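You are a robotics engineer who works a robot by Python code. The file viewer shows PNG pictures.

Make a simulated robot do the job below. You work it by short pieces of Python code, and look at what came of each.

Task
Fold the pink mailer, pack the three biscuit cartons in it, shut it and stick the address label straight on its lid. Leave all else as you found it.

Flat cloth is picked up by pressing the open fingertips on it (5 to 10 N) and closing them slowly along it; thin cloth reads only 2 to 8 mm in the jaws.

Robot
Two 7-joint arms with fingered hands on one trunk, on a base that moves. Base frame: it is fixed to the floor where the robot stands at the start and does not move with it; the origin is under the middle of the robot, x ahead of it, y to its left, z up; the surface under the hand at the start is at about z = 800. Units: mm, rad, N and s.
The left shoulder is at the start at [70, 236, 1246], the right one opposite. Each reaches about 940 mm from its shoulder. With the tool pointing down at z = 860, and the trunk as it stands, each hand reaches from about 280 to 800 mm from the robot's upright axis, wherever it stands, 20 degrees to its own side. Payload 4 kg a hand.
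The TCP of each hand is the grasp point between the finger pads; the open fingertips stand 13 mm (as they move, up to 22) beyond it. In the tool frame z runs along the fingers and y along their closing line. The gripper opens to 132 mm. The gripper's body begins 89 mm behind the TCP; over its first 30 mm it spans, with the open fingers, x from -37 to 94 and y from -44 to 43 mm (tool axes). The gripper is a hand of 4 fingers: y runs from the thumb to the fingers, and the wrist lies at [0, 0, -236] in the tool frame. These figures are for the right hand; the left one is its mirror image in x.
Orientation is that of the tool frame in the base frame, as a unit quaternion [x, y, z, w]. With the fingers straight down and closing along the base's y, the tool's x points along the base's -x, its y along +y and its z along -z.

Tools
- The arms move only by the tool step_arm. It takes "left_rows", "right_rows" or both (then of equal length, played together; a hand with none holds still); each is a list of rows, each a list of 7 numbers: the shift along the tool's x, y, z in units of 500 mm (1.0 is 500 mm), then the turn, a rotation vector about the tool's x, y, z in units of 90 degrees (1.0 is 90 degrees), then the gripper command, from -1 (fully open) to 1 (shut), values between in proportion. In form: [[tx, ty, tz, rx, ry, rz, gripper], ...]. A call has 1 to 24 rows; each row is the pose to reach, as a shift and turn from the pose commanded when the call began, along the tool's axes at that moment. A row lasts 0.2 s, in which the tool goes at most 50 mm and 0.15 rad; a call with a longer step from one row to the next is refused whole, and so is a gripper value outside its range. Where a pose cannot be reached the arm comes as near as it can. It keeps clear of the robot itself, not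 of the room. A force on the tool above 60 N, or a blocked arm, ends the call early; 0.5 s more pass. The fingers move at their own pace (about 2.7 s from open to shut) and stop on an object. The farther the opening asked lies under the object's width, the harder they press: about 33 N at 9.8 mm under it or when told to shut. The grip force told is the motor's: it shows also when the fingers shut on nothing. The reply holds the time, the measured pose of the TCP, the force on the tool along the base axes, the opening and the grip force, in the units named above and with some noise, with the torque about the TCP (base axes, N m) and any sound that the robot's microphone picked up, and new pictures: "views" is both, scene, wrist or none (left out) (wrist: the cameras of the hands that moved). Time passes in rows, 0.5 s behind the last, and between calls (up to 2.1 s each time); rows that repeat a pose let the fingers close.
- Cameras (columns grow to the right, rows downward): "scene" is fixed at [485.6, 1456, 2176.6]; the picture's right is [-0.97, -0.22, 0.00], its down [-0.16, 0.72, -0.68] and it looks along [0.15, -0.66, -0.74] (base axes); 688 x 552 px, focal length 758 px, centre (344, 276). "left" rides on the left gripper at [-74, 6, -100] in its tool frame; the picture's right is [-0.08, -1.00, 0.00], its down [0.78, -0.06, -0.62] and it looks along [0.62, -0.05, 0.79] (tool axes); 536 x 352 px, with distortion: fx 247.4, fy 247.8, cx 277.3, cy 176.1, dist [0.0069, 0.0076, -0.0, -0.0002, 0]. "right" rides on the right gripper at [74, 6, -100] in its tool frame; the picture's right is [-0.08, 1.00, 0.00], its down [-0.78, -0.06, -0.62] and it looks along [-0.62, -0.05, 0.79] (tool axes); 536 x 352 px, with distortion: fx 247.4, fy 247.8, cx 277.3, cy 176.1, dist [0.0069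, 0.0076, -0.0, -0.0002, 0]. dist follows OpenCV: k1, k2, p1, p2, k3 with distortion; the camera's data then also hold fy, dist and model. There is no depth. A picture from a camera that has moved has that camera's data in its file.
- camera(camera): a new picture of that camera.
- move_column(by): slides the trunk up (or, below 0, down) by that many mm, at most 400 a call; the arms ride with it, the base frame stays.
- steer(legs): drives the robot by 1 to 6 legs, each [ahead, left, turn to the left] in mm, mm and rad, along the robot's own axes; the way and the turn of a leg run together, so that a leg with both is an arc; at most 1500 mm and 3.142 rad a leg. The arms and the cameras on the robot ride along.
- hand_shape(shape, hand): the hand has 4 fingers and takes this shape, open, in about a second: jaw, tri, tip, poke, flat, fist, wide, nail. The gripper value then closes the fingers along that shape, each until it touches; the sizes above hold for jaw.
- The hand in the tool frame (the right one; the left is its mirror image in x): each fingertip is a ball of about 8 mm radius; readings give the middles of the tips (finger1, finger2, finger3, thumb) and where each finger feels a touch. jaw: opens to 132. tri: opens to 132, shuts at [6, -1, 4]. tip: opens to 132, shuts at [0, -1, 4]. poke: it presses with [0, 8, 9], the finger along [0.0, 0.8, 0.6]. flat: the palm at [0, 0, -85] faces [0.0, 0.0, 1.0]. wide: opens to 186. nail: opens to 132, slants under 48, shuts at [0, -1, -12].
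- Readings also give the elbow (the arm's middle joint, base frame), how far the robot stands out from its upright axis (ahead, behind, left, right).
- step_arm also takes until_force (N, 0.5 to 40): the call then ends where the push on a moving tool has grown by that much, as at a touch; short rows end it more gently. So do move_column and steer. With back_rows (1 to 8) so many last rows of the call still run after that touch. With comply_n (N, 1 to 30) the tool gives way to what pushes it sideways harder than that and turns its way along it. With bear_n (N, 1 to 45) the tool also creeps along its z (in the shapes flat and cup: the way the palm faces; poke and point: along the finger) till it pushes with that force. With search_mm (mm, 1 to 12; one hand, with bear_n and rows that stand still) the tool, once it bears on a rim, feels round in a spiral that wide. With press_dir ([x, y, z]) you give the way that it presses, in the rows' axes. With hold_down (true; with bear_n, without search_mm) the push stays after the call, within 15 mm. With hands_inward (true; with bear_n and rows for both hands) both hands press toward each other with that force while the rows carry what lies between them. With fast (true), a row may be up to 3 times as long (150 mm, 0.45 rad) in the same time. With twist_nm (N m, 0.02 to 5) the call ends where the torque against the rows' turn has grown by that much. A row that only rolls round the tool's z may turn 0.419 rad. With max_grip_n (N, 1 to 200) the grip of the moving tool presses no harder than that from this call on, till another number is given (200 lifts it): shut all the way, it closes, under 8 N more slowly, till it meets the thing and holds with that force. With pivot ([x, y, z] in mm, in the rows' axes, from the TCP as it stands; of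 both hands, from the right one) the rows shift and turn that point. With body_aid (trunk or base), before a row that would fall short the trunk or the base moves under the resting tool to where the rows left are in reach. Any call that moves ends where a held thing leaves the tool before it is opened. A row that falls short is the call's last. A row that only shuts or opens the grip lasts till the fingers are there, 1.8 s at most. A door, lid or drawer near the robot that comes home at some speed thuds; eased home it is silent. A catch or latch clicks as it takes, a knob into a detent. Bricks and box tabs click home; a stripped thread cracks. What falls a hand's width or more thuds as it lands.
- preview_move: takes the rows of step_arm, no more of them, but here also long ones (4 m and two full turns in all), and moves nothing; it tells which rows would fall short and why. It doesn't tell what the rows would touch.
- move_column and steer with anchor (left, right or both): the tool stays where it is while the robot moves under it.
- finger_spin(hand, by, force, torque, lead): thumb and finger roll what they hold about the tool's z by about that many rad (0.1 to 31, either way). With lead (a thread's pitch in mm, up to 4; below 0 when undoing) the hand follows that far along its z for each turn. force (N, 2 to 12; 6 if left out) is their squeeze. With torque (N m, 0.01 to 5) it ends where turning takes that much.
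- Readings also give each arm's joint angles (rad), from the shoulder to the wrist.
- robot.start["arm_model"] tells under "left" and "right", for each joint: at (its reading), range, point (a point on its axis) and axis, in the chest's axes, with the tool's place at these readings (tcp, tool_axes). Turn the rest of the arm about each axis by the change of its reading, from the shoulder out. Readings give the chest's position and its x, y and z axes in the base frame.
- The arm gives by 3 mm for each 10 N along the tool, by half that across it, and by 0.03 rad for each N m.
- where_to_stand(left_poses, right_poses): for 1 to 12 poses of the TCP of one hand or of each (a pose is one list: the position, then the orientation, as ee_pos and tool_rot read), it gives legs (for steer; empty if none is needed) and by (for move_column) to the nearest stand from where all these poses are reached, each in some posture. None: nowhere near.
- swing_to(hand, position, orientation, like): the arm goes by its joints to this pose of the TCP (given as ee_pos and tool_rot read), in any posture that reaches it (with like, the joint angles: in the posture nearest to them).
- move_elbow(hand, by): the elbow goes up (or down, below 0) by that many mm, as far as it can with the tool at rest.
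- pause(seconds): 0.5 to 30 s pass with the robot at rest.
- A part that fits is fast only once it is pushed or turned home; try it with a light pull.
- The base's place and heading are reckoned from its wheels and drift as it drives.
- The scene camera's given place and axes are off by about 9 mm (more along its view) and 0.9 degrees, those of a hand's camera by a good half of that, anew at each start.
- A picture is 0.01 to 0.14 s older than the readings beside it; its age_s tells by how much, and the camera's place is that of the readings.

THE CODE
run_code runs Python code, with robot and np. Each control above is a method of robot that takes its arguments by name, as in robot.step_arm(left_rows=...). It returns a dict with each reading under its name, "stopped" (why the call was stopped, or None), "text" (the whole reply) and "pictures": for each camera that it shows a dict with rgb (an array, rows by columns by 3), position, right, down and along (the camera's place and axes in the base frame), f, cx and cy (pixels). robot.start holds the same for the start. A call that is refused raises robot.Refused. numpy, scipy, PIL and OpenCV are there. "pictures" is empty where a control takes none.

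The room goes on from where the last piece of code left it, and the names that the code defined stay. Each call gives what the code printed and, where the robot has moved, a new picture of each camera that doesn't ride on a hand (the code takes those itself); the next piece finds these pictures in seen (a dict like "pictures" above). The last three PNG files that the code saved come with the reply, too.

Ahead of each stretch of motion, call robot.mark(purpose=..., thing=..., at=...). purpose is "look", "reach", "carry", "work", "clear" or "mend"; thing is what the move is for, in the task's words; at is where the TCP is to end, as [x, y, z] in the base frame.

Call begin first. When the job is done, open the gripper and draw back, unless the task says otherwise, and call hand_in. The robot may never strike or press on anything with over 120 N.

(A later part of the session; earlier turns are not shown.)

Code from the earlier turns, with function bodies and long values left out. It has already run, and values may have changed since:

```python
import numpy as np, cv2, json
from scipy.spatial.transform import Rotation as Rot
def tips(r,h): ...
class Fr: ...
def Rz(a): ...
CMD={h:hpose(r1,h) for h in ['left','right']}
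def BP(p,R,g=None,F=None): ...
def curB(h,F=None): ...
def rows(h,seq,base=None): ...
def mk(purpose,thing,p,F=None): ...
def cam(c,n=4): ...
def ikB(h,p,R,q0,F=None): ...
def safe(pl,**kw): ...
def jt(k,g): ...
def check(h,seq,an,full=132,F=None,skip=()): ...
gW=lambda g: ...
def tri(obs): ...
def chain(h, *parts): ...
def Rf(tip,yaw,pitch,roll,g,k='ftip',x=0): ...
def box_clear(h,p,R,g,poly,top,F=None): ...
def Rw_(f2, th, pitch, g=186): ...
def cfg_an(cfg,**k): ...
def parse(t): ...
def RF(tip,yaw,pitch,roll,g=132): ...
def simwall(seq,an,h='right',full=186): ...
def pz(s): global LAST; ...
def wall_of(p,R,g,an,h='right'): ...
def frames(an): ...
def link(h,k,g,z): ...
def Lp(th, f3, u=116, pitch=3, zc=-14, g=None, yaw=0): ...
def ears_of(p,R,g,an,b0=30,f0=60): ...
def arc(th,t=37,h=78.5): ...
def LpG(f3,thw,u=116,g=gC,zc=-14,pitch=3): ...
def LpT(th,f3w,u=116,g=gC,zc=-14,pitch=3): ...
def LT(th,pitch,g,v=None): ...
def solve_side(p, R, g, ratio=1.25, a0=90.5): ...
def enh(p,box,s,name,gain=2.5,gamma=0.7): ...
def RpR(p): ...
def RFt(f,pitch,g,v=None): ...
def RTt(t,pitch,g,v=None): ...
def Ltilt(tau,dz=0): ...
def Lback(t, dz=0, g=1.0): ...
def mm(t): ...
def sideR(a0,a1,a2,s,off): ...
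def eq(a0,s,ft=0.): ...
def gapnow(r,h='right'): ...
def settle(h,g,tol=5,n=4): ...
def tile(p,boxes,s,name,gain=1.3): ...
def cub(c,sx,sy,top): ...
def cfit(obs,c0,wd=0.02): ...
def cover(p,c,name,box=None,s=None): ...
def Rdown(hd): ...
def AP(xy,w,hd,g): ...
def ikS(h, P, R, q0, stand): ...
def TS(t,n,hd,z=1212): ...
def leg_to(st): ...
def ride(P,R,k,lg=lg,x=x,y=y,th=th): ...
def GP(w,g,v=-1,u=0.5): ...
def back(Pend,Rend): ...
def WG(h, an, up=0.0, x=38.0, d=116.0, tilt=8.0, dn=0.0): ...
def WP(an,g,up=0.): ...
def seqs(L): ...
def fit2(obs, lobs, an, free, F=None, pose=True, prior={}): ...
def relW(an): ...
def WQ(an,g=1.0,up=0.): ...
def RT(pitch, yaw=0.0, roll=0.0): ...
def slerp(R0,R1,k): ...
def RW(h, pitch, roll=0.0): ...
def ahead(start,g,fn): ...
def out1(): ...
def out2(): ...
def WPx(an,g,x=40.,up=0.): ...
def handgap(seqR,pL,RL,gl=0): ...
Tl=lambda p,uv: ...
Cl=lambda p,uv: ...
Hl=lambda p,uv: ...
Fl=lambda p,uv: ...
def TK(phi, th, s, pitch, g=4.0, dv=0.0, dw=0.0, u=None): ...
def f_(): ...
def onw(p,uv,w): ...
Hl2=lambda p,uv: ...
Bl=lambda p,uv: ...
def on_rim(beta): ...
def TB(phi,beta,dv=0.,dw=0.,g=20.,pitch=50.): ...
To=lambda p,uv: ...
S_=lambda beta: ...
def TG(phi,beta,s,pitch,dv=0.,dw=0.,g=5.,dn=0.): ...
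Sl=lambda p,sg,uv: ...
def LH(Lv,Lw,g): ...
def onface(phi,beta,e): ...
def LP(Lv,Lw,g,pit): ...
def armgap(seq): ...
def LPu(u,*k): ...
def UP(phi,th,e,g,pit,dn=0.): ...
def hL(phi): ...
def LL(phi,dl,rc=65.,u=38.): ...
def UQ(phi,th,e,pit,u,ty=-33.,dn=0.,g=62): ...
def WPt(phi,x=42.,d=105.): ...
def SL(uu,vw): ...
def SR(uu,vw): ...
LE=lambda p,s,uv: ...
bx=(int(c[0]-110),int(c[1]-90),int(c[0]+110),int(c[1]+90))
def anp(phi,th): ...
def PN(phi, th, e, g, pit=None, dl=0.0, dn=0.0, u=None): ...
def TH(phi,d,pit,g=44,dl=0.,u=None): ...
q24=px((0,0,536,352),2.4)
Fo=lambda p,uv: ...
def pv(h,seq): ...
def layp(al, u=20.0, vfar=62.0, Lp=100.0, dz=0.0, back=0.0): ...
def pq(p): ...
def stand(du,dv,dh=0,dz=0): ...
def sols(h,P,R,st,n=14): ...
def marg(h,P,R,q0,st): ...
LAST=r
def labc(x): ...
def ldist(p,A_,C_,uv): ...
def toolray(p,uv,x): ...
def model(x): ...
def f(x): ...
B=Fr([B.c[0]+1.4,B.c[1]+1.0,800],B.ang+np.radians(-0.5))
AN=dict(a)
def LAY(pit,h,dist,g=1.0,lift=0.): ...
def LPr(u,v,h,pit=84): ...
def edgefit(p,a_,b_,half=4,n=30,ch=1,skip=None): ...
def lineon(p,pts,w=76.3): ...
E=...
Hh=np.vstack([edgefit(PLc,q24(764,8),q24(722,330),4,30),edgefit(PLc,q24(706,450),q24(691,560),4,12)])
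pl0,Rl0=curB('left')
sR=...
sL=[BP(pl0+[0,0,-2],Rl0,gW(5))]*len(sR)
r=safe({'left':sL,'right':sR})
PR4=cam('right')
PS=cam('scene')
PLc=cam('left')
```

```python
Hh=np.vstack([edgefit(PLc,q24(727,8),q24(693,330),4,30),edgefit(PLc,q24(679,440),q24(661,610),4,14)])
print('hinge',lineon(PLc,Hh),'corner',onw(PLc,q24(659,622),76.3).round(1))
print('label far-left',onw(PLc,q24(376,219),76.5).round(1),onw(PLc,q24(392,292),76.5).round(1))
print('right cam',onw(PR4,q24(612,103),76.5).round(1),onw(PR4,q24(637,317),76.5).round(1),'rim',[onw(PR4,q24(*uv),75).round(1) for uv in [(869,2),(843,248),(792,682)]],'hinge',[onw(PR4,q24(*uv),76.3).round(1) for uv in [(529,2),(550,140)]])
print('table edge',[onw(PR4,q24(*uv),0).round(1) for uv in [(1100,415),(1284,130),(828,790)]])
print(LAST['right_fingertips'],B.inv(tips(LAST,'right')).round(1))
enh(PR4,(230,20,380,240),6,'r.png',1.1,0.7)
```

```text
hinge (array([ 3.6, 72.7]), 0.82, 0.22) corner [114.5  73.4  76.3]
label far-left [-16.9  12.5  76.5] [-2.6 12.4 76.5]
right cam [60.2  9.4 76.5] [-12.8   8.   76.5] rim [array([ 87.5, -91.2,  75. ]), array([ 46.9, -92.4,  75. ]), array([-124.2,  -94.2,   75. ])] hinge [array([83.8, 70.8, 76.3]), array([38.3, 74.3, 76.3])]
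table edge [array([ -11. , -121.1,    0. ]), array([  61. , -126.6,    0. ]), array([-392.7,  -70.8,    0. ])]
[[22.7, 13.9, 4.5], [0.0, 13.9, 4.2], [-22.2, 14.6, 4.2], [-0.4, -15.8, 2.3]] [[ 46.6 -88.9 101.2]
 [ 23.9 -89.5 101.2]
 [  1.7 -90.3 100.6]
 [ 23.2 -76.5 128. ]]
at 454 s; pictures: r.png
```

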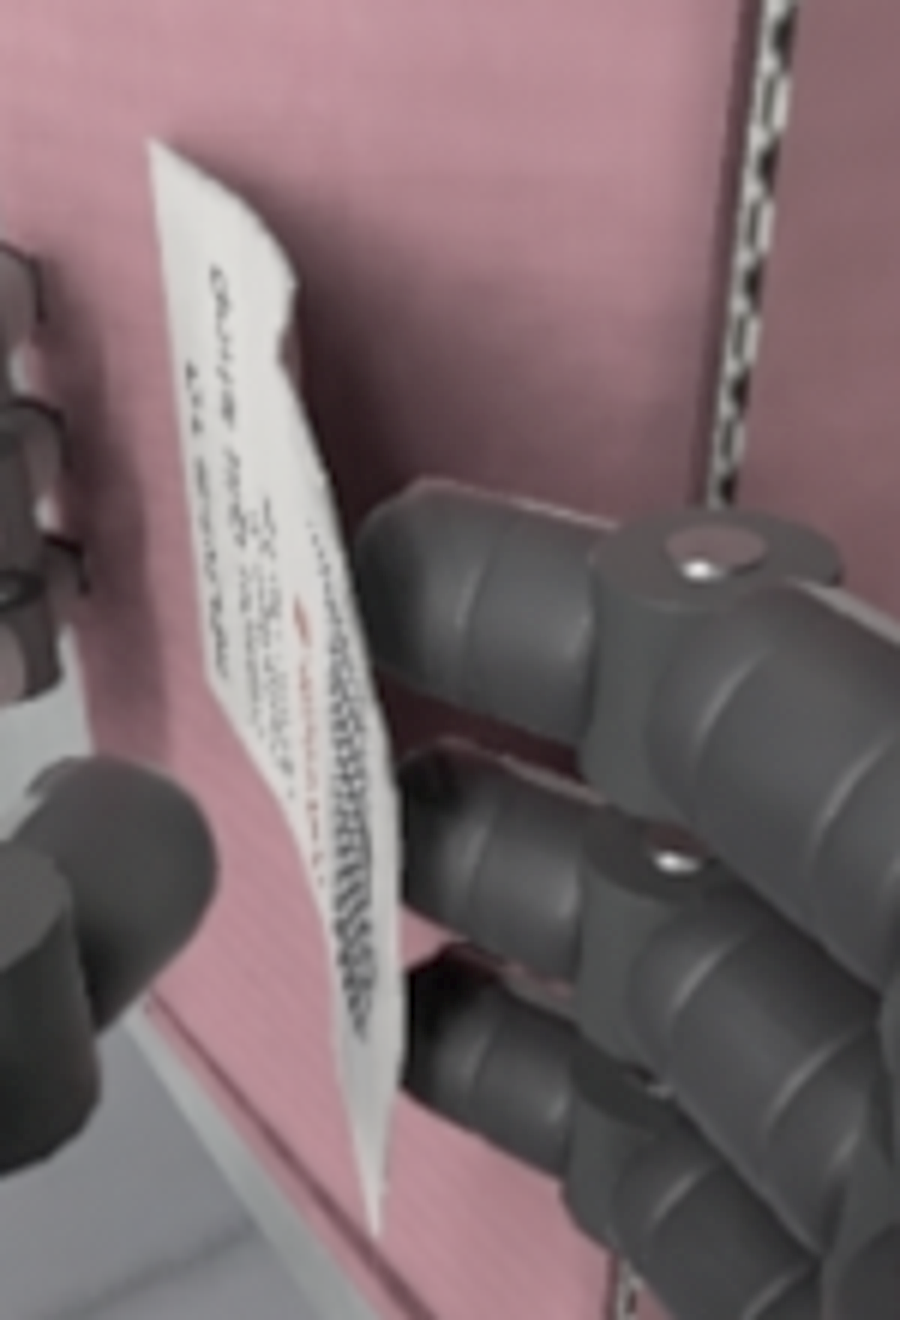

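```python
Bold=B
B=Fr(Bold.P([0,-11.8,0]),Bold.ang+np.radians(0.9))
print('label far edge',B.inv(Bold.P([-16.9,12.5,76.5])).round(1),B.inv(Bold.P([60.2,9.4,76.5])).round(1))
pR,RRb=curB('right'); print('right',pR.round(1),np.degrees(Rot.from_matrix(RRb@RW('right',30,90).T).as_rotvec()).round(2),'left',curB('left')[0].round(1))
def LQ(u,v,h,pit=70): R=Rz(-90)@RW('left',pit,90); return BP(np.array([u,v,76.4+8.3+h])-R@np.array([0,10.5,5.]),R,gW(5))
print(jt('fdip',5),jt('fpip',5),jt('ftip',5),jt('ttip',5))
yawL=1.2
for pitL in (66,72):
  for u in (8,22,46):
    p=LQ(u,38,0,pitL); o=[]
    for x in (LAY(38,28,99.5),LAY(55,24,99,gW(10),4),LAY(65,21,98,gW(12),6),LAY(72,20,98,gW(12),6)):
        hg=handgap([x],p[0],p[1],5)[0]; o.append((float(hg[0]),hg[2],hg[3]))
    print(pitL,u,o)
for x in (LAY(38,28,99.5),LAY(55,24,99,gW(10),4),LAY(65,21,98,gW(12),6),LAY(72,20,98,gW(12),6)): print(check('right',[x],AN,186))
print(check('left',[LQ(22,38,0,66)],AN,186),check('left',[LQ(22,38,0,72)],AN,186))
```

```text
label far edge [-16.5  24.6  76.5] [60.5 20.3 76.5]
right [ 22.  -75.8 115.1] [0.  0.  0.3] left [12.8 77.5 91. ]
[28.16666667 -6.5       ] [ 45.16666667 -38.        ] [10.5  5. ] [-12.41666667   4.        ]
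66 8 [(32.2, 'thtip', 'f3tip'), (24.1, 'thtip', 'f3tip'), (17.8, 'thtip', 'f3tip'), (10.2, 'palm', 'box')]
66 22 [(30.2, 'thtip', 'f3tip'), (21.7, 'thtip', 'f3tip'), (10.4, 'palm', 'box'), (-0.6, 'palm', 'box')]
66 46 [(25.1, 'thtip', 'f3mid'), (15.6, 'thpip', 'palm'), (4.5, 'palm', 'box'), (-8.8, 'palm', 'box')]
72 8 [(32.2, 'thtip', 'f3tip'), (23.9, 'thpip', 'palm'), (11.1, 'palm', 'box'), (0.5, 'palm', 'box')]
72 22 [(29.9, 'thtip', 'f3dist'), (21.5, 'thtip', 'f3dist'), (5.8, 'palm', 'box'), (-7.0, 'palm', 'box')]
72 46 [(24.0, 'thtip', 'f3mid'), (14.9, 'thtip', 'f3mid'), (4.9, 'palm', 'box'), (-8.0, 'palm', 'box')]
[(0, 3.3, 'lid', 'f1dip')]
[(0, 6.7, 'lid', 'f1dip')]
[(0, 6.0, 'lid', 'f1tip')]
[(0, 5.7, 'lid', 'f1tip')]
[(0, 0.3, 'lid', 'f1tip')] [(0, 0.3, 'lid', 'f1tip')]
at 454 s; pictures: none, as the robot has not moved
```

```python
pl0,Rl0=curB('left'); hovL=LQ(0,44,48,66); Rh=B.R.T@hovL[1]
sL=chain('left',([BP(pl0+[0,1,10],Rl0,gW(5))],1),([BP(pl0+[0,0,34],slerp(Rl0,Rh,0.22),gW(5)),hovL],12))
print(check('left',sL,AN,186)[:2]); cR=(CMD['right'][0],CMD['right'][1],gW(12))
print(min(handgap([cR],x[0],x[1],5)[0] for x in sL))
sR=[(CMD['right'][0],CMD['right'][1],1.0)]*len(sL)
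mk('mend','address label',B.inv(hovL[0]))
t=robot.preview_move(left_rows=rows('left',sL))['text']; print(t[:200])
```

```text
[(0, 10.5, 'lid', 'f1tip'), (1, 20.9, 'lid', 'f1tip')]
(np.float64(70.9), 0, 'thtip', 'f3tip')
every row is in reach
left fingertips at the last pose, as now bent (base frame): [[668.0, 353.0, 933.0], [646.0, 359.0, 932.0], [624.0, 364.0, 933.0], [641.0, 339.0, 944.0]]
at 454 s; pictures: scene
```

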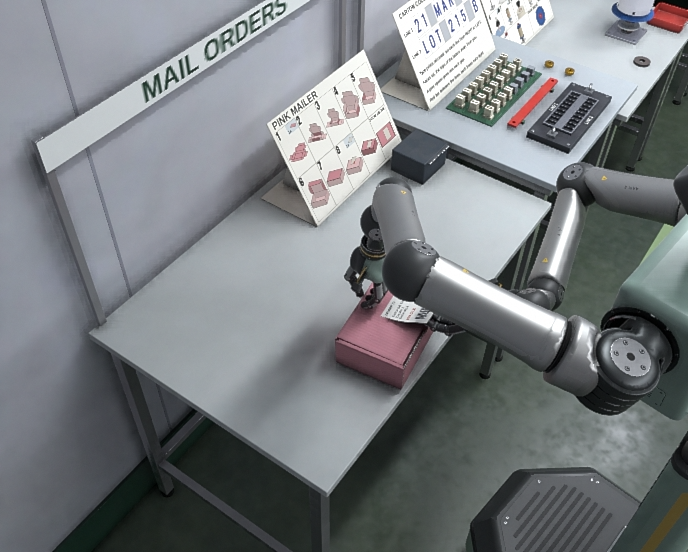

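```python
r=safe({'left':sL,'right':sR}); print(r['right_fingertips'])
PR4=cam('right'); PS=cam('scene'); PLc=cam('left'); enh(PR4,(0,0,536,352),2.4,'r.png',1.1,0.7); enh(PS,bx,5,'s.png',1.0,0.8); enh(PLc,(0,0,536,352),2.4,'l.png',1.0,0.8)
```

```text
t 457.3 stopped: None
  left B [  7.7  43.9 141. ] F [ 0.6 -0.3 -0.3] gap 4.6 gf 0.1 q [ 2.    0.7  -2.18  1.66 -0.79  0.42 -1.8 ]
  right B [ 22.3 -75.2 115.5] F [-0.1 -0.8  0.8] gap 0.0 gf 6.9 q [ 1.25  0.17 -2.    2.06  0.69 -1.61 -1.96]
   right_touch: [-, [0.1, 4.1, 3.0], -, [-0.3, 3.0, 3.4]] | left joints allow a turn about the tool's z of: [1.396, -5.061] | right joints allow a turn about the tool's z of: [5.411, -2.269] | stops so far: 1, the hardest at 64 N
   err left [ 0.2 -0.1 -0.5] [-0.1  0.  -0. ]
   err right [0.3 0.5 0.4] [ 0.1 -0.2 -0.2]
[[22.8, 1.5, 4.1], [-0.2, 10.6, 3.8], [-23.8, 1.4, 4.4], [0.2, -4.4, 2.2]]
at 457 s; pictures: scene, r.png, s.png, l.png
```

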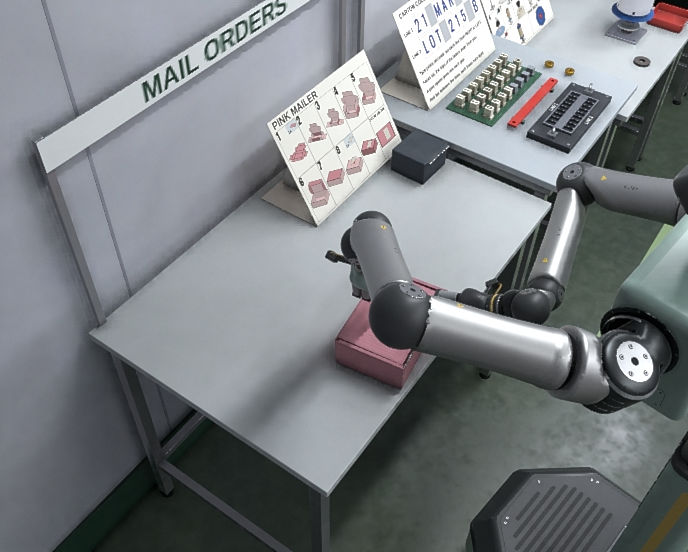

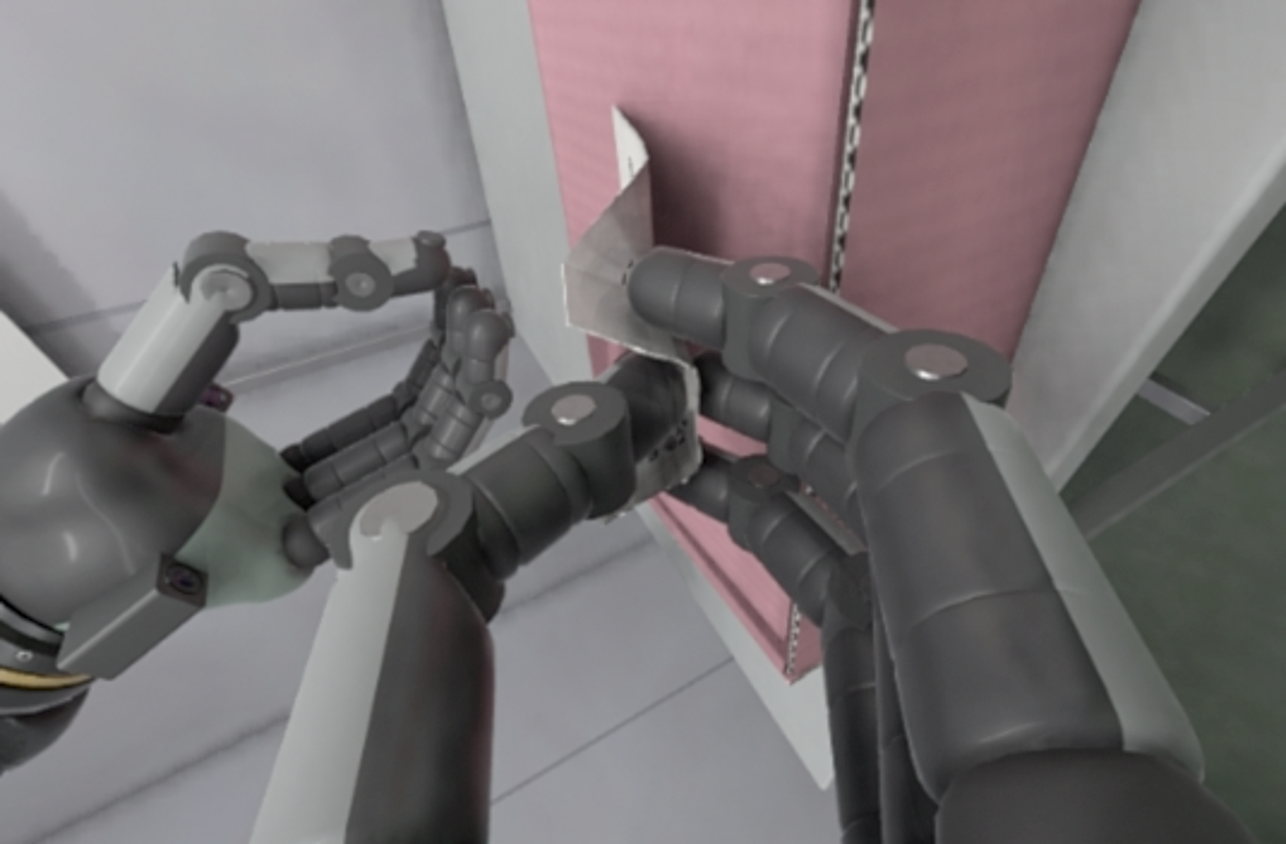

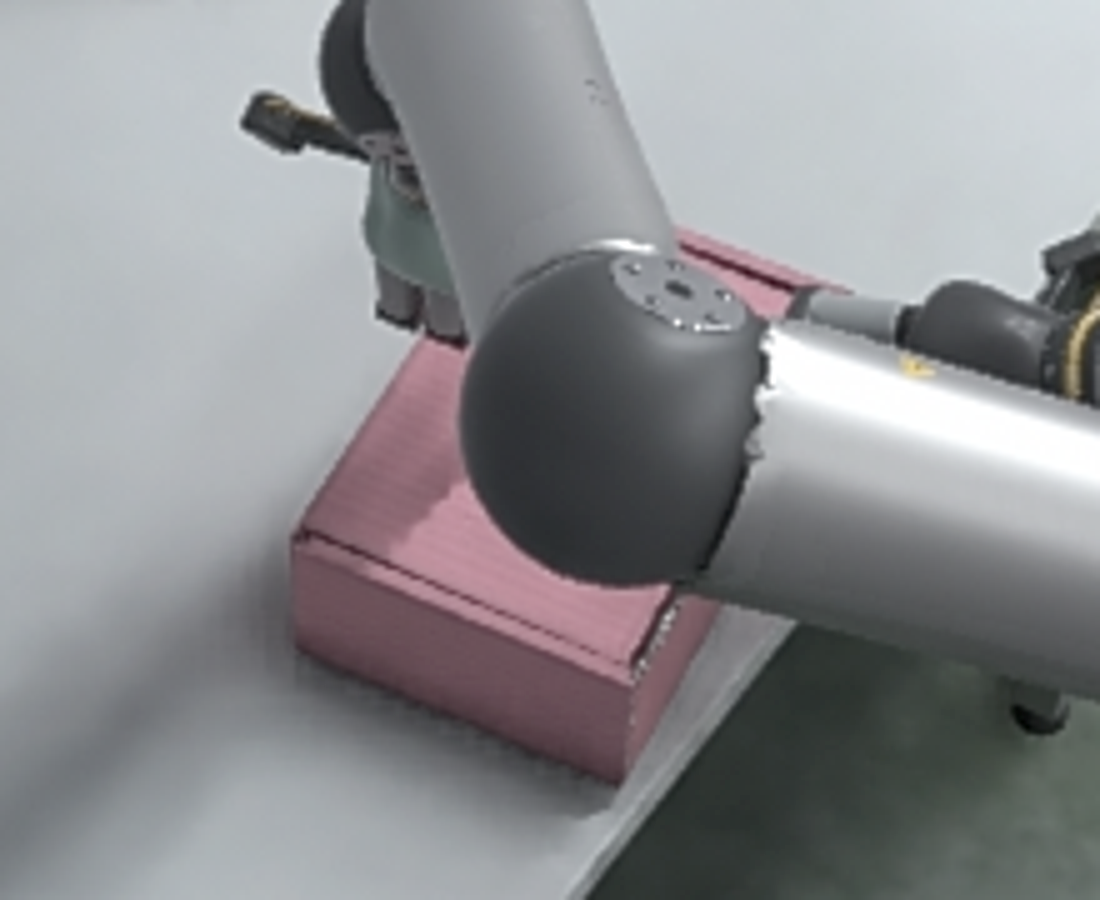

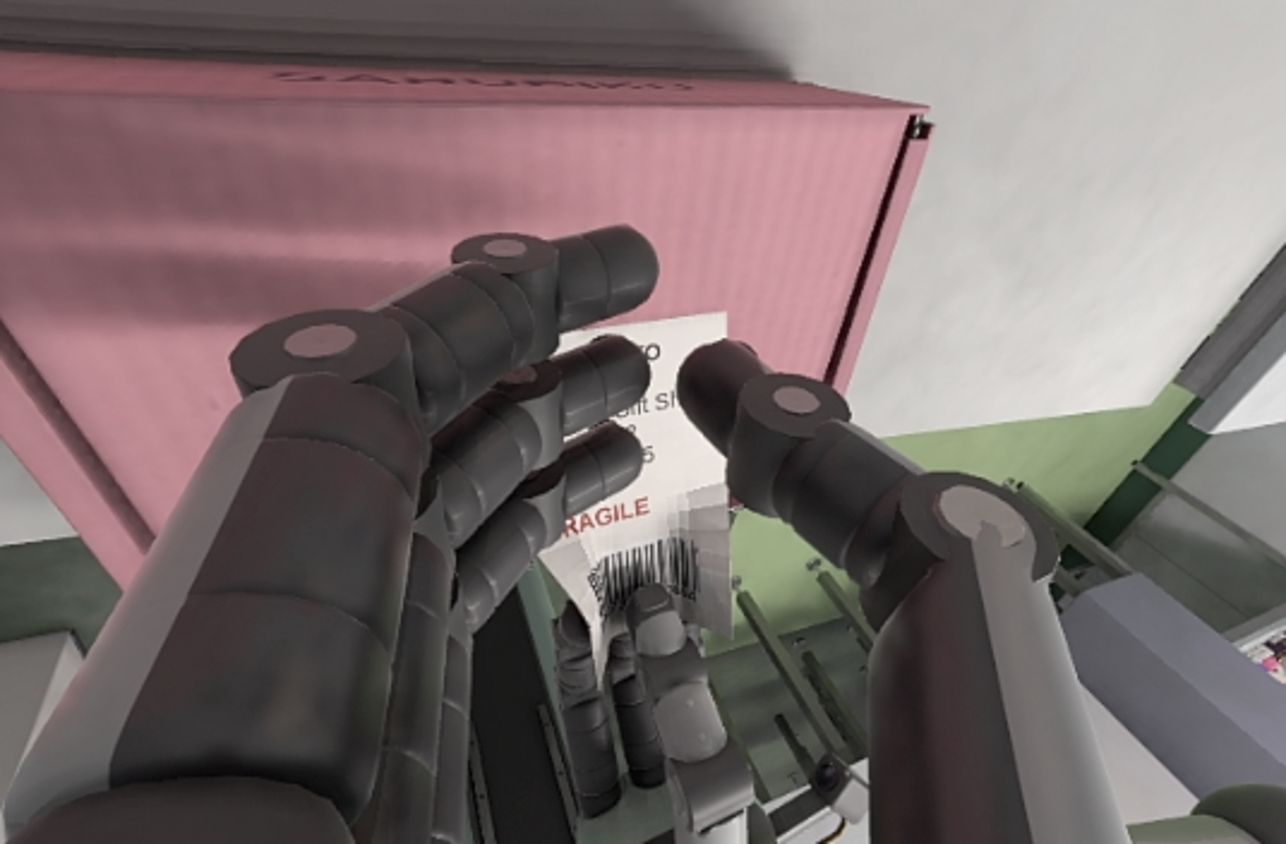

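```python
yawL=1.0
sR=[LAY(27,46,138),LAY(23,54,135),LAY(20,62,131),LAY(20,66,120),LAY(20,64,106),LAY(20,60,97)]
print([handgap([x],CMD['left'][0],CMD['left'][1],5)[0][0] for x in sR])
mk('mend','address label',B.inv(sR[-1][0]))
r=safe({'right':sR})
PR4=cam('right'); PLc=cam('left'); enh(PR4,(0,0,536,352),2.4,'r.png',1.1,0.7); enh(PLc,(0,0,536,352),2.4,'l.png',1.0,0.8)
```

```text
[np.float64(71.8), np.float64(69.4), np.float64(66.9), np.float64(57.3), np.float64(43.9), np.float64(34.9)]
t 458.9 stopped: None
  left B [  6.5  44.7 141.5] F [0.2 1.2 0.7] gap 4.6 gf 0.1 q [ 2.    0.7  -2.18  1.66 -0.79  0.42 -1.8 ]
  right B [ 22.2 -33.2 135.4] F [-0.1  0.1  0. ] gap 0.0 gf 6.9 q [ 1.44  0.09 -2.16  1.96  0.67 -1.54 -1.74]
   right_touch: [-, [0.1, 3.5, 2.9], -, [0.2, 2.7, 3.0]] | right joints allow a turn about the tool's z of: [5.411, -2.793] | stops so far: 1, the hardest at 64 N
   err right [ 0.5 -0.8 -0.8] [ 0.3 -0.3 -0.2]
at 459 s; pictures: scene, r.png, l.png
```

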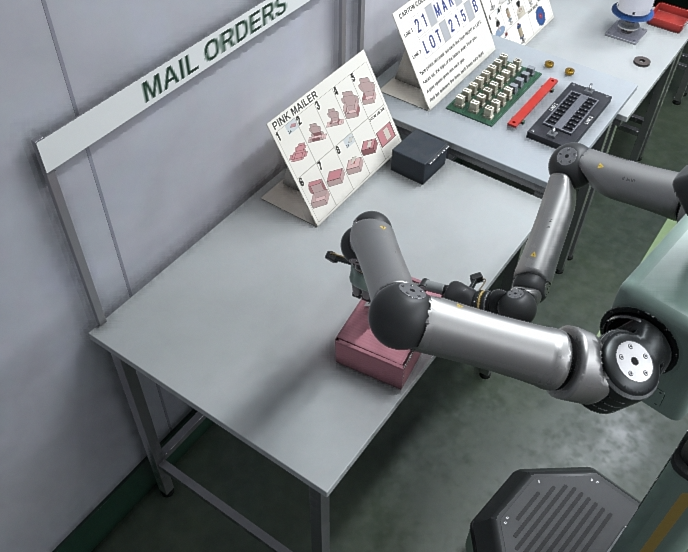

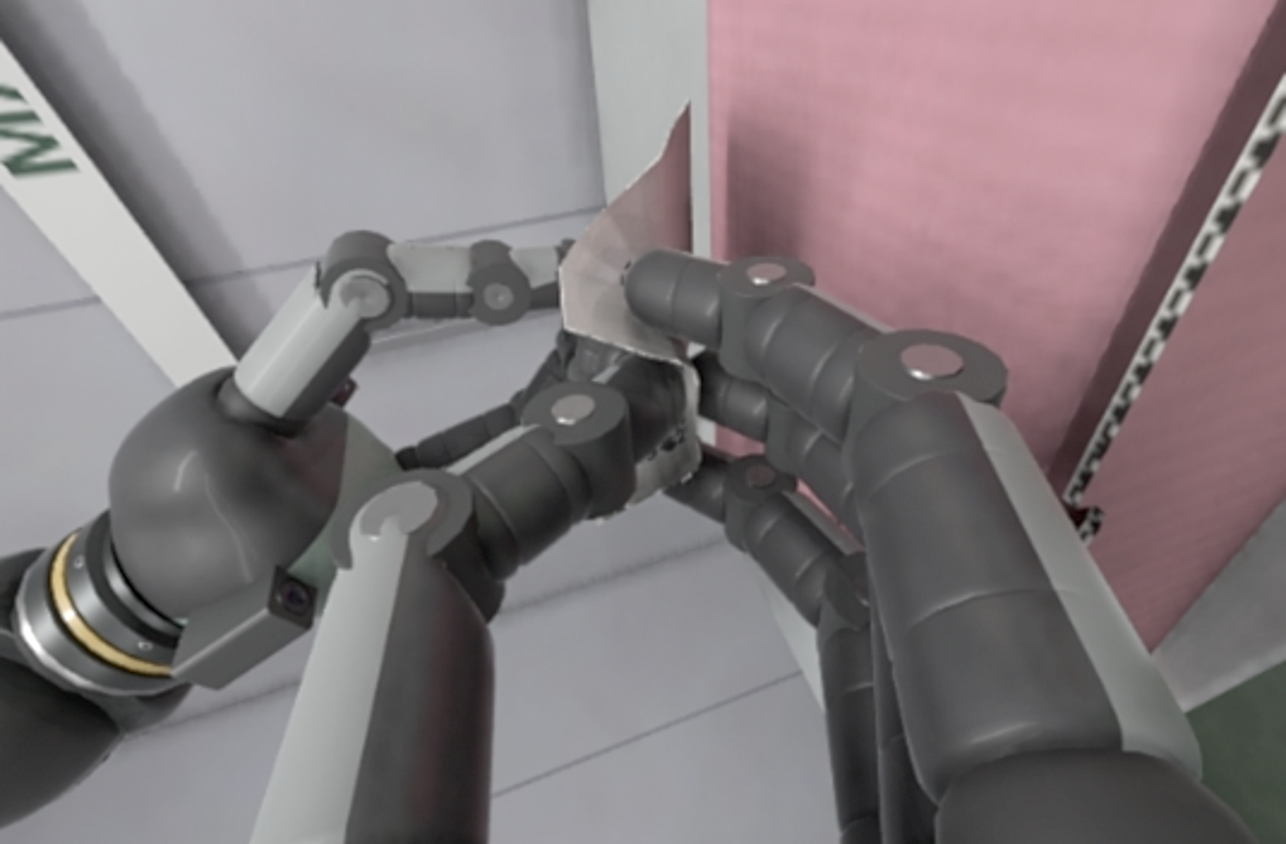

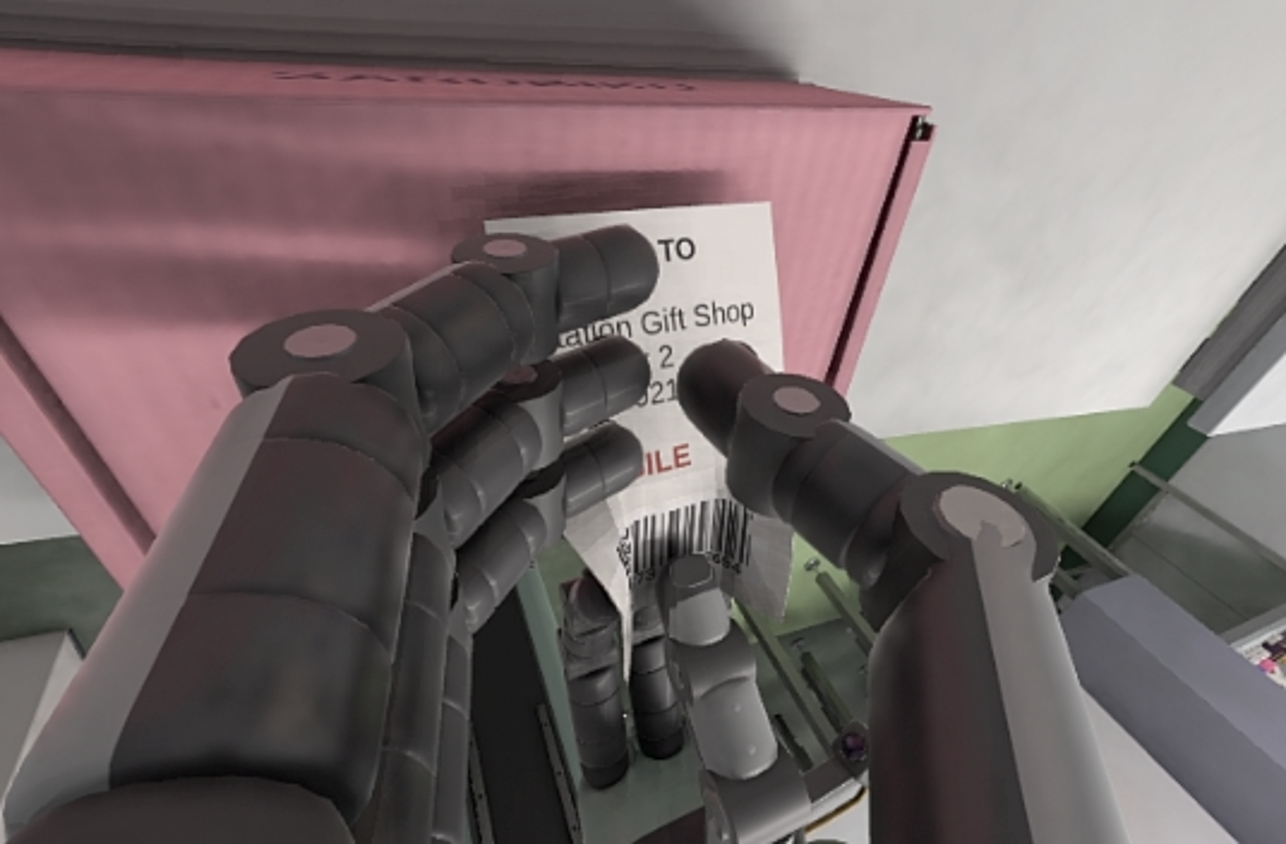

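```python
Hh=edgefit(PLc,q24(700,102),q24(905,106),3,20,ch=0); Hh0=np.array([q24(2,90),q24(400,97),q24(925,106)])
print('hinge',lineon(PLc,Hh),lineon(PLc,Hh0),'right edge of lid',onw(PLc,q24(905,125),76.3).round(1),onw(PLc,q24(825,375),76).round(1),'left',onw(PLc,q24(2,317),76).round(1),onw(PLc,q24(152,535),75).round(1))
E=edgefit(PLc,q24(495,219),q24(762,201),3,30)
for w in (88,91,94): print(w,lineon(PLc,E,w),onw(PLc,q24(485,220),w).round(1),onw(PLc,q24(770,201),w).round(1))
print(tri([PLc,PR4],[q24(770,201),q24(690,100)]) if False else '')
```

```text
hinge (array([75.5, 84.1]), 0.52, 0.39) (array([-0.4, 85.2]), -0.24, 0.33) right edge of lid [114.1  79.3  76.3] [112.4 -12.7  76. ] left [-110.5   44.7   76. ] [-111.1  -22.1   75. ]
88 (array([20.2, 63. ]), 0.03, 0.09) [-16.5  63.   88. ] [61.3 63.2 88. ]
91 (array([18.9, 64.1]), 0.03, 0.09) [-16.9  64.1  91. ] [59.2 64.3 91. ]
94 (array([17.7, 65.2]), 0.03, 0.08) [-17.4  65.2  94. ] [57.  65.4 94. ]

at 459 s; pictures: none, as the robot has not moved
```

```python
yawL=1.1
sR=[LAY(20,52,96.5),LAY(21,45,97),LAY(26,39,98),LAY(32,34,98.8),LAY(38,30.5,98.8),LAY(43,28,98.5)]
print(check('right',sR,AN,186)[:2])
sL=[LQ(u,v,h,66) for u,v,h in [(2,44,44),(4,43,38),(7,42,31),(10,41,25),(12,40,19),(13,40,14)]]
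print([handgap([x],y[0],y[1],5)[0][0] for x,y in zip(sR,sL)])
mk('mend','address label',B.inv(sR[-1][0]))
r=safe({'left':sL,'right':sR})
PR4=cam('right'); PLc=cam('left'); enh(PR4,(0,0,536,352),2.4,'r.png',1.1,0.7); enh(PLc,(0,0,536,352),2.4,'l.png',1.0,0.8)
```

```text
[(5, 5.1, 'lid', 'f1dip'), (4, 5.8, 'lid', 'f1dip')]
[np.float64(32.9), np.float64(31.4), np.float64(29.9), np.float64(28.2), np.float64(26.4), np.float64(25.8)]
t 460.5 stopped: None
  left B [ 20.5  40.7 107.8] F [-0.3 -0.3 -0.4] gap 4.6 gf 0.1 q [ 1.92  0.67 -2.18  1.65 -0.75  0.36 -1.79]
  right B [ 23.2 -34.  104.7] F [-0.6  1.1  0.6] gap 0.0 gf 7.0 q [ 0.69  0.14 -1.26  1.92  0.27 -1.55 -2.36]
   right_touch: [-, [0.0, 4.3, 2.5], -, [0.1, 3.8, 2.6]] | left joints allow a turn about the tool's z of: [1.396, -5.061] | right joints allow a turn about the tool's z of: [6.283, -1.92] | stops so far: 1, the hardest at 64 N
   err left [-0.1  0.7  0.3] [-0.3  0.1  0.1]
   err right [ 1.3 -0.   0.5] [ 0.3 -0.3  0. ]
at 460 s; pictures: scene, r.png, l.png
```

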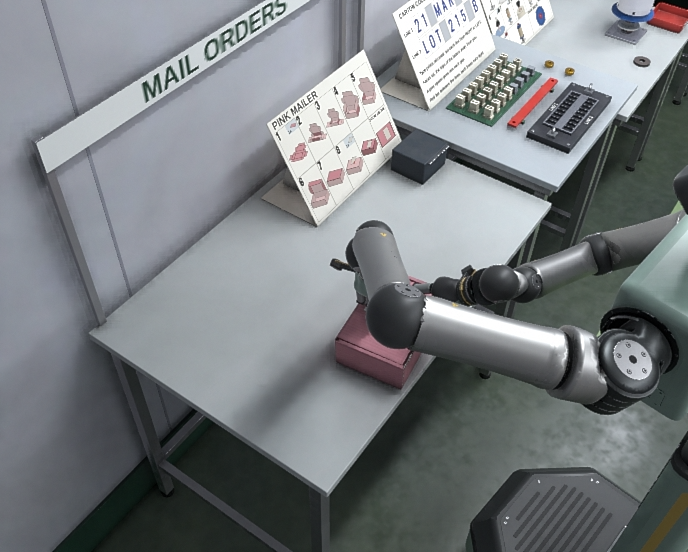

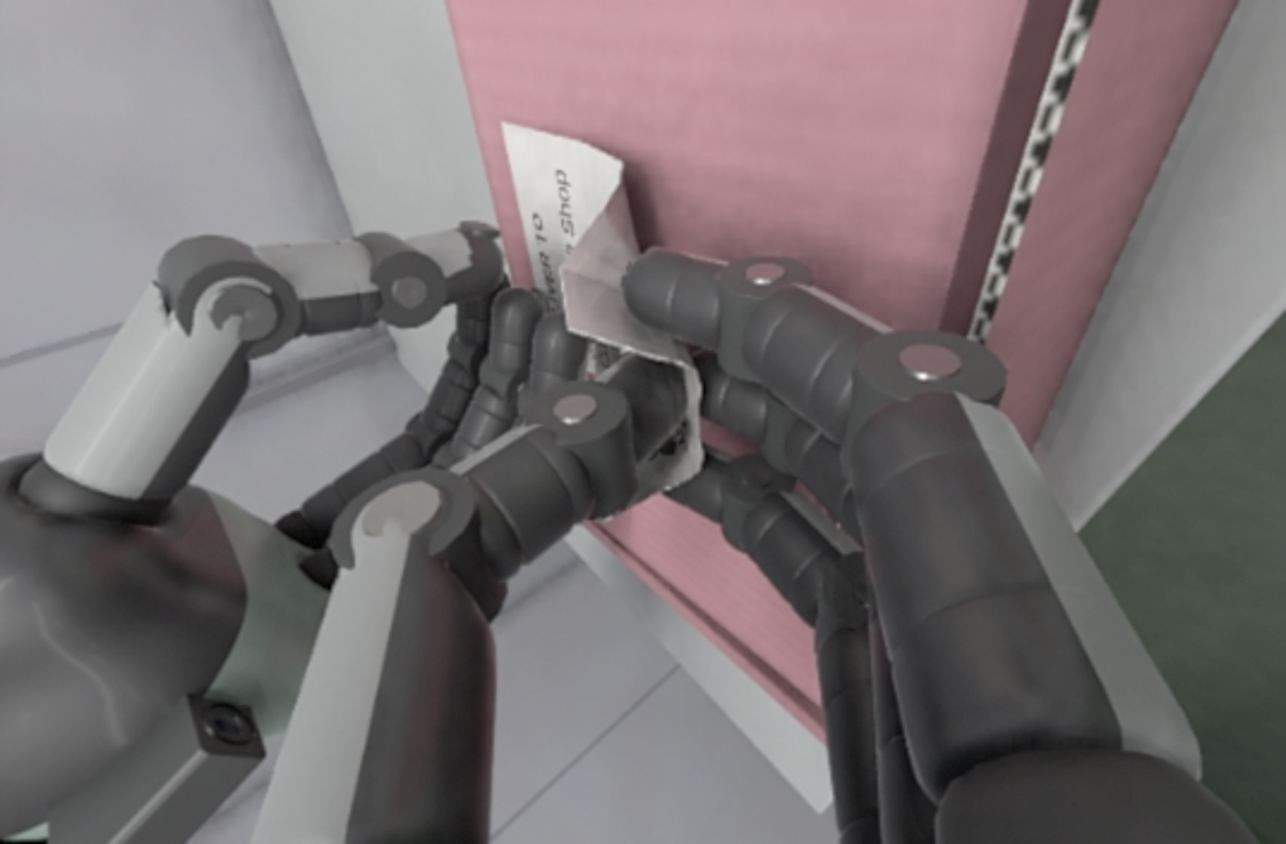

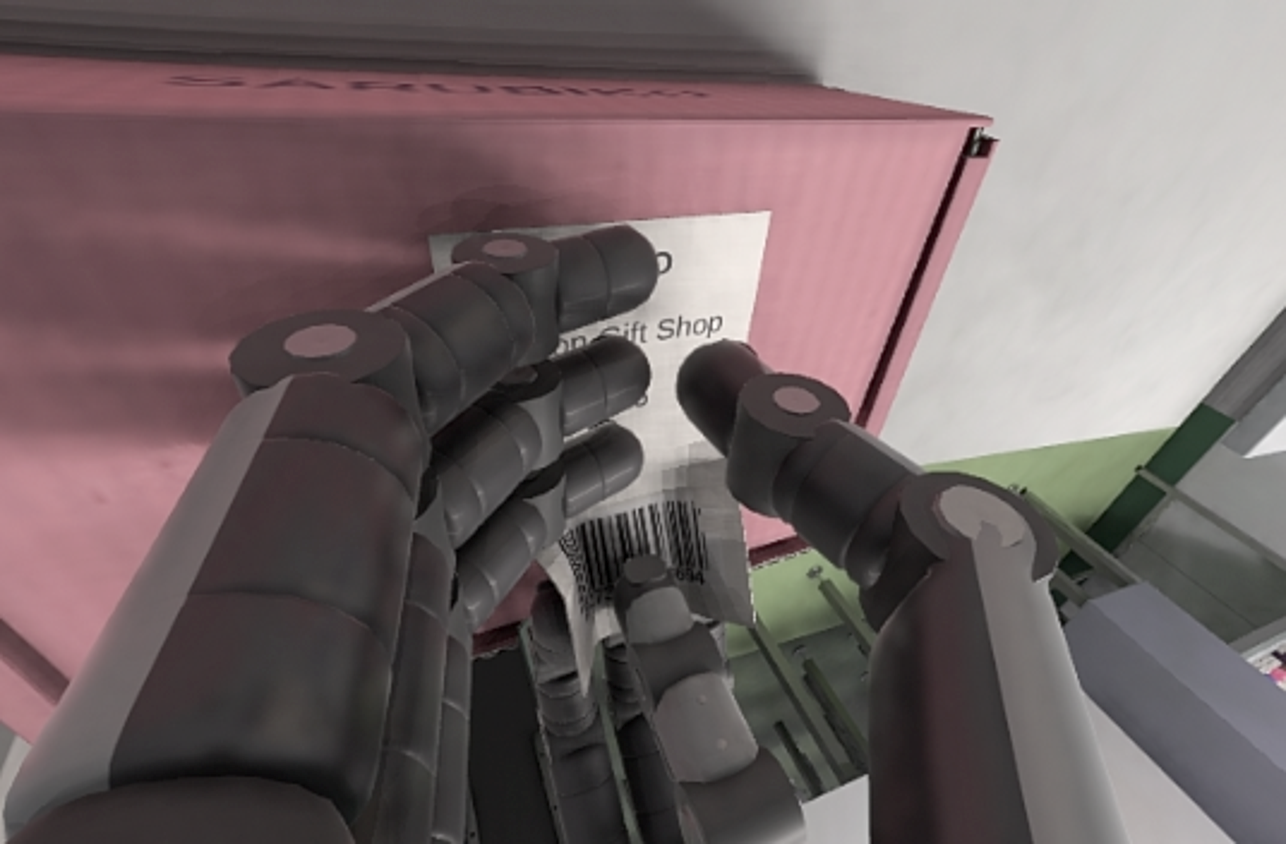

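```python
E=np.vstack([edgefit(PLc,q24(650,219),q24(762,212),3,20),[q24(429,236)]])
print('edge',lineon(PLc,E,76.6),onw(PLc,q24(429,236),76.6).round(1),onw(PLc,q24(770,211),76.6).round(1),onw(PLc,q24(749,340),76.6).round(1),'hinge',lineon(PLc,np.array([q24(2,112),q24(500,117),q24(988,121)])))
print(B.inv(np.array(LAST['right_elbow'])))
sq=[LAY(50,26,98.5,gW(10),4),LAY(58,24,98,gW(12),5),LAY(65,22,98,gW(12),6),LAY(65,22,115,gW(20),6),LAY(65,40,135,gW(20),6)]
print(robot.preview_move(right_rows=rows('right',sq))['text'][:400])
q=np.array(LAST['right_joint angles'])
for p,R,g in sq:
    q,e,er,pts_=ikB('right',B.inv(p),B.R.T@R,q); print(q.round(2),pts_[3].round(0))
```

```text
edge (array([39.4, 65.5]), -0.27, 0.08) [-16.5  65.7  76.6] [58.9 65.5 76.6] [60.1 30.7 76.6] hinge (array([17.4, 85.1]), -0.63, 0.25)
[ 326.44717463 -368.41834666  148.2       ]
every row is in reach
right fingertips at the last pose, as now bent (base frame): [[531.0, 340.0, 915.0], [529.0, 364.0, 910.0], [542.0, 385.0, 915.0], [541.0, 361.0, 919.0]]
[ 0.54 -0.   -0.96  1.86 -0.12 -1.63 -2.3 ] [ 272. -387.  123.]
[ 0.48 -0.15 -0.78  1.78 -0.26 -1.74 -2.37] [ 221. -391.  121.]
[ 0.48 -0.25 -0.69  1.7  -0.24 -1.83 -2.47] [ 192. -384.  129.]
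[ 0.45 -0.23 -0.72  1.76 -0.2  -1.85 -2.48] [ 197. -393.  122.]
[ 0.45 -0.21 -0.77  1.84 -0.12 -1.92 -2.53] [ 201. -395.  120.]
at 460 s; pictures: scene
```

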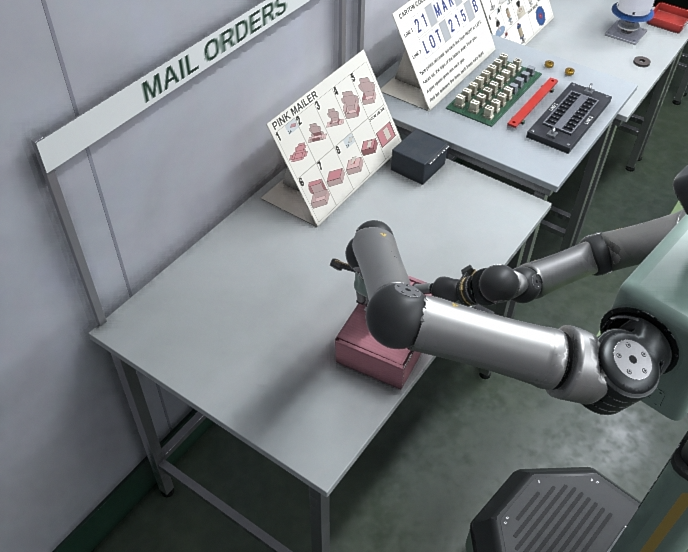

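```python
sL=[LQ(18,38,7,66),LQ(20,37,2,66),LQ(20,37,-1.5,66),LQ(20,37,-4.5,66),LQ(20,37,-4.5,66),LQ(20,37,-4.5,66)]
mk('work','address label',B.inv(sL[-1][0]))
r=safe({'left':sL}); print(B.inv(tips(r,'left')).round(1))
PR4=cam('right'); PLc=cam('left'); enh(PR4,(0,0,536,352),2.4,'r.png',1.1,0.7); enh(PLc,(0,0,536,352),2.4,'l.png',1.0,0.8)
```

```text
t 462.2 stopped: None
  left B [27.2 37.8 93.4] F [-2.4 -1.6  8.7] gap 4.6 gf 0.1 q [ 1.89  0.66 -2.18  1.64 -0.73  0.34 -1.79]
  right B [ 22.3 -32.7 105. ] F [-0.   2.3 -1. ] gap 0.0 gf 7.1 q [ 0.7   0.14 -1.27  1.92  0.27 -1.55 -2.36]
   left_mean force: [0.36, 2.86, 8.41] | left_touch: [[-24.4, 10.0, 13.9], [-3.3, 10.2, 13.6], [28.1, 7.3, 12.7], -] | right_mean force: [0.73, -0.76, -1.49] | right_touch: [-, [0.0, 3.8, 5.2], -, [-0.4, 2.6, 2.0]] | left joints allow a turn about the tool's z of: [1.396, -5.061] | stops so far: 1, the hardest at 64 N
   err left [-0.3  0.8  4.4] [-0.2  0.   0.3]
[[20.7 60.3 85.4]
 [20.1 37.7 85. ]
 [21.6 14.8 87.2]
 [39.9 37.8 94.7]]
at 462 s; pictures: scene, r.png, l.png
```

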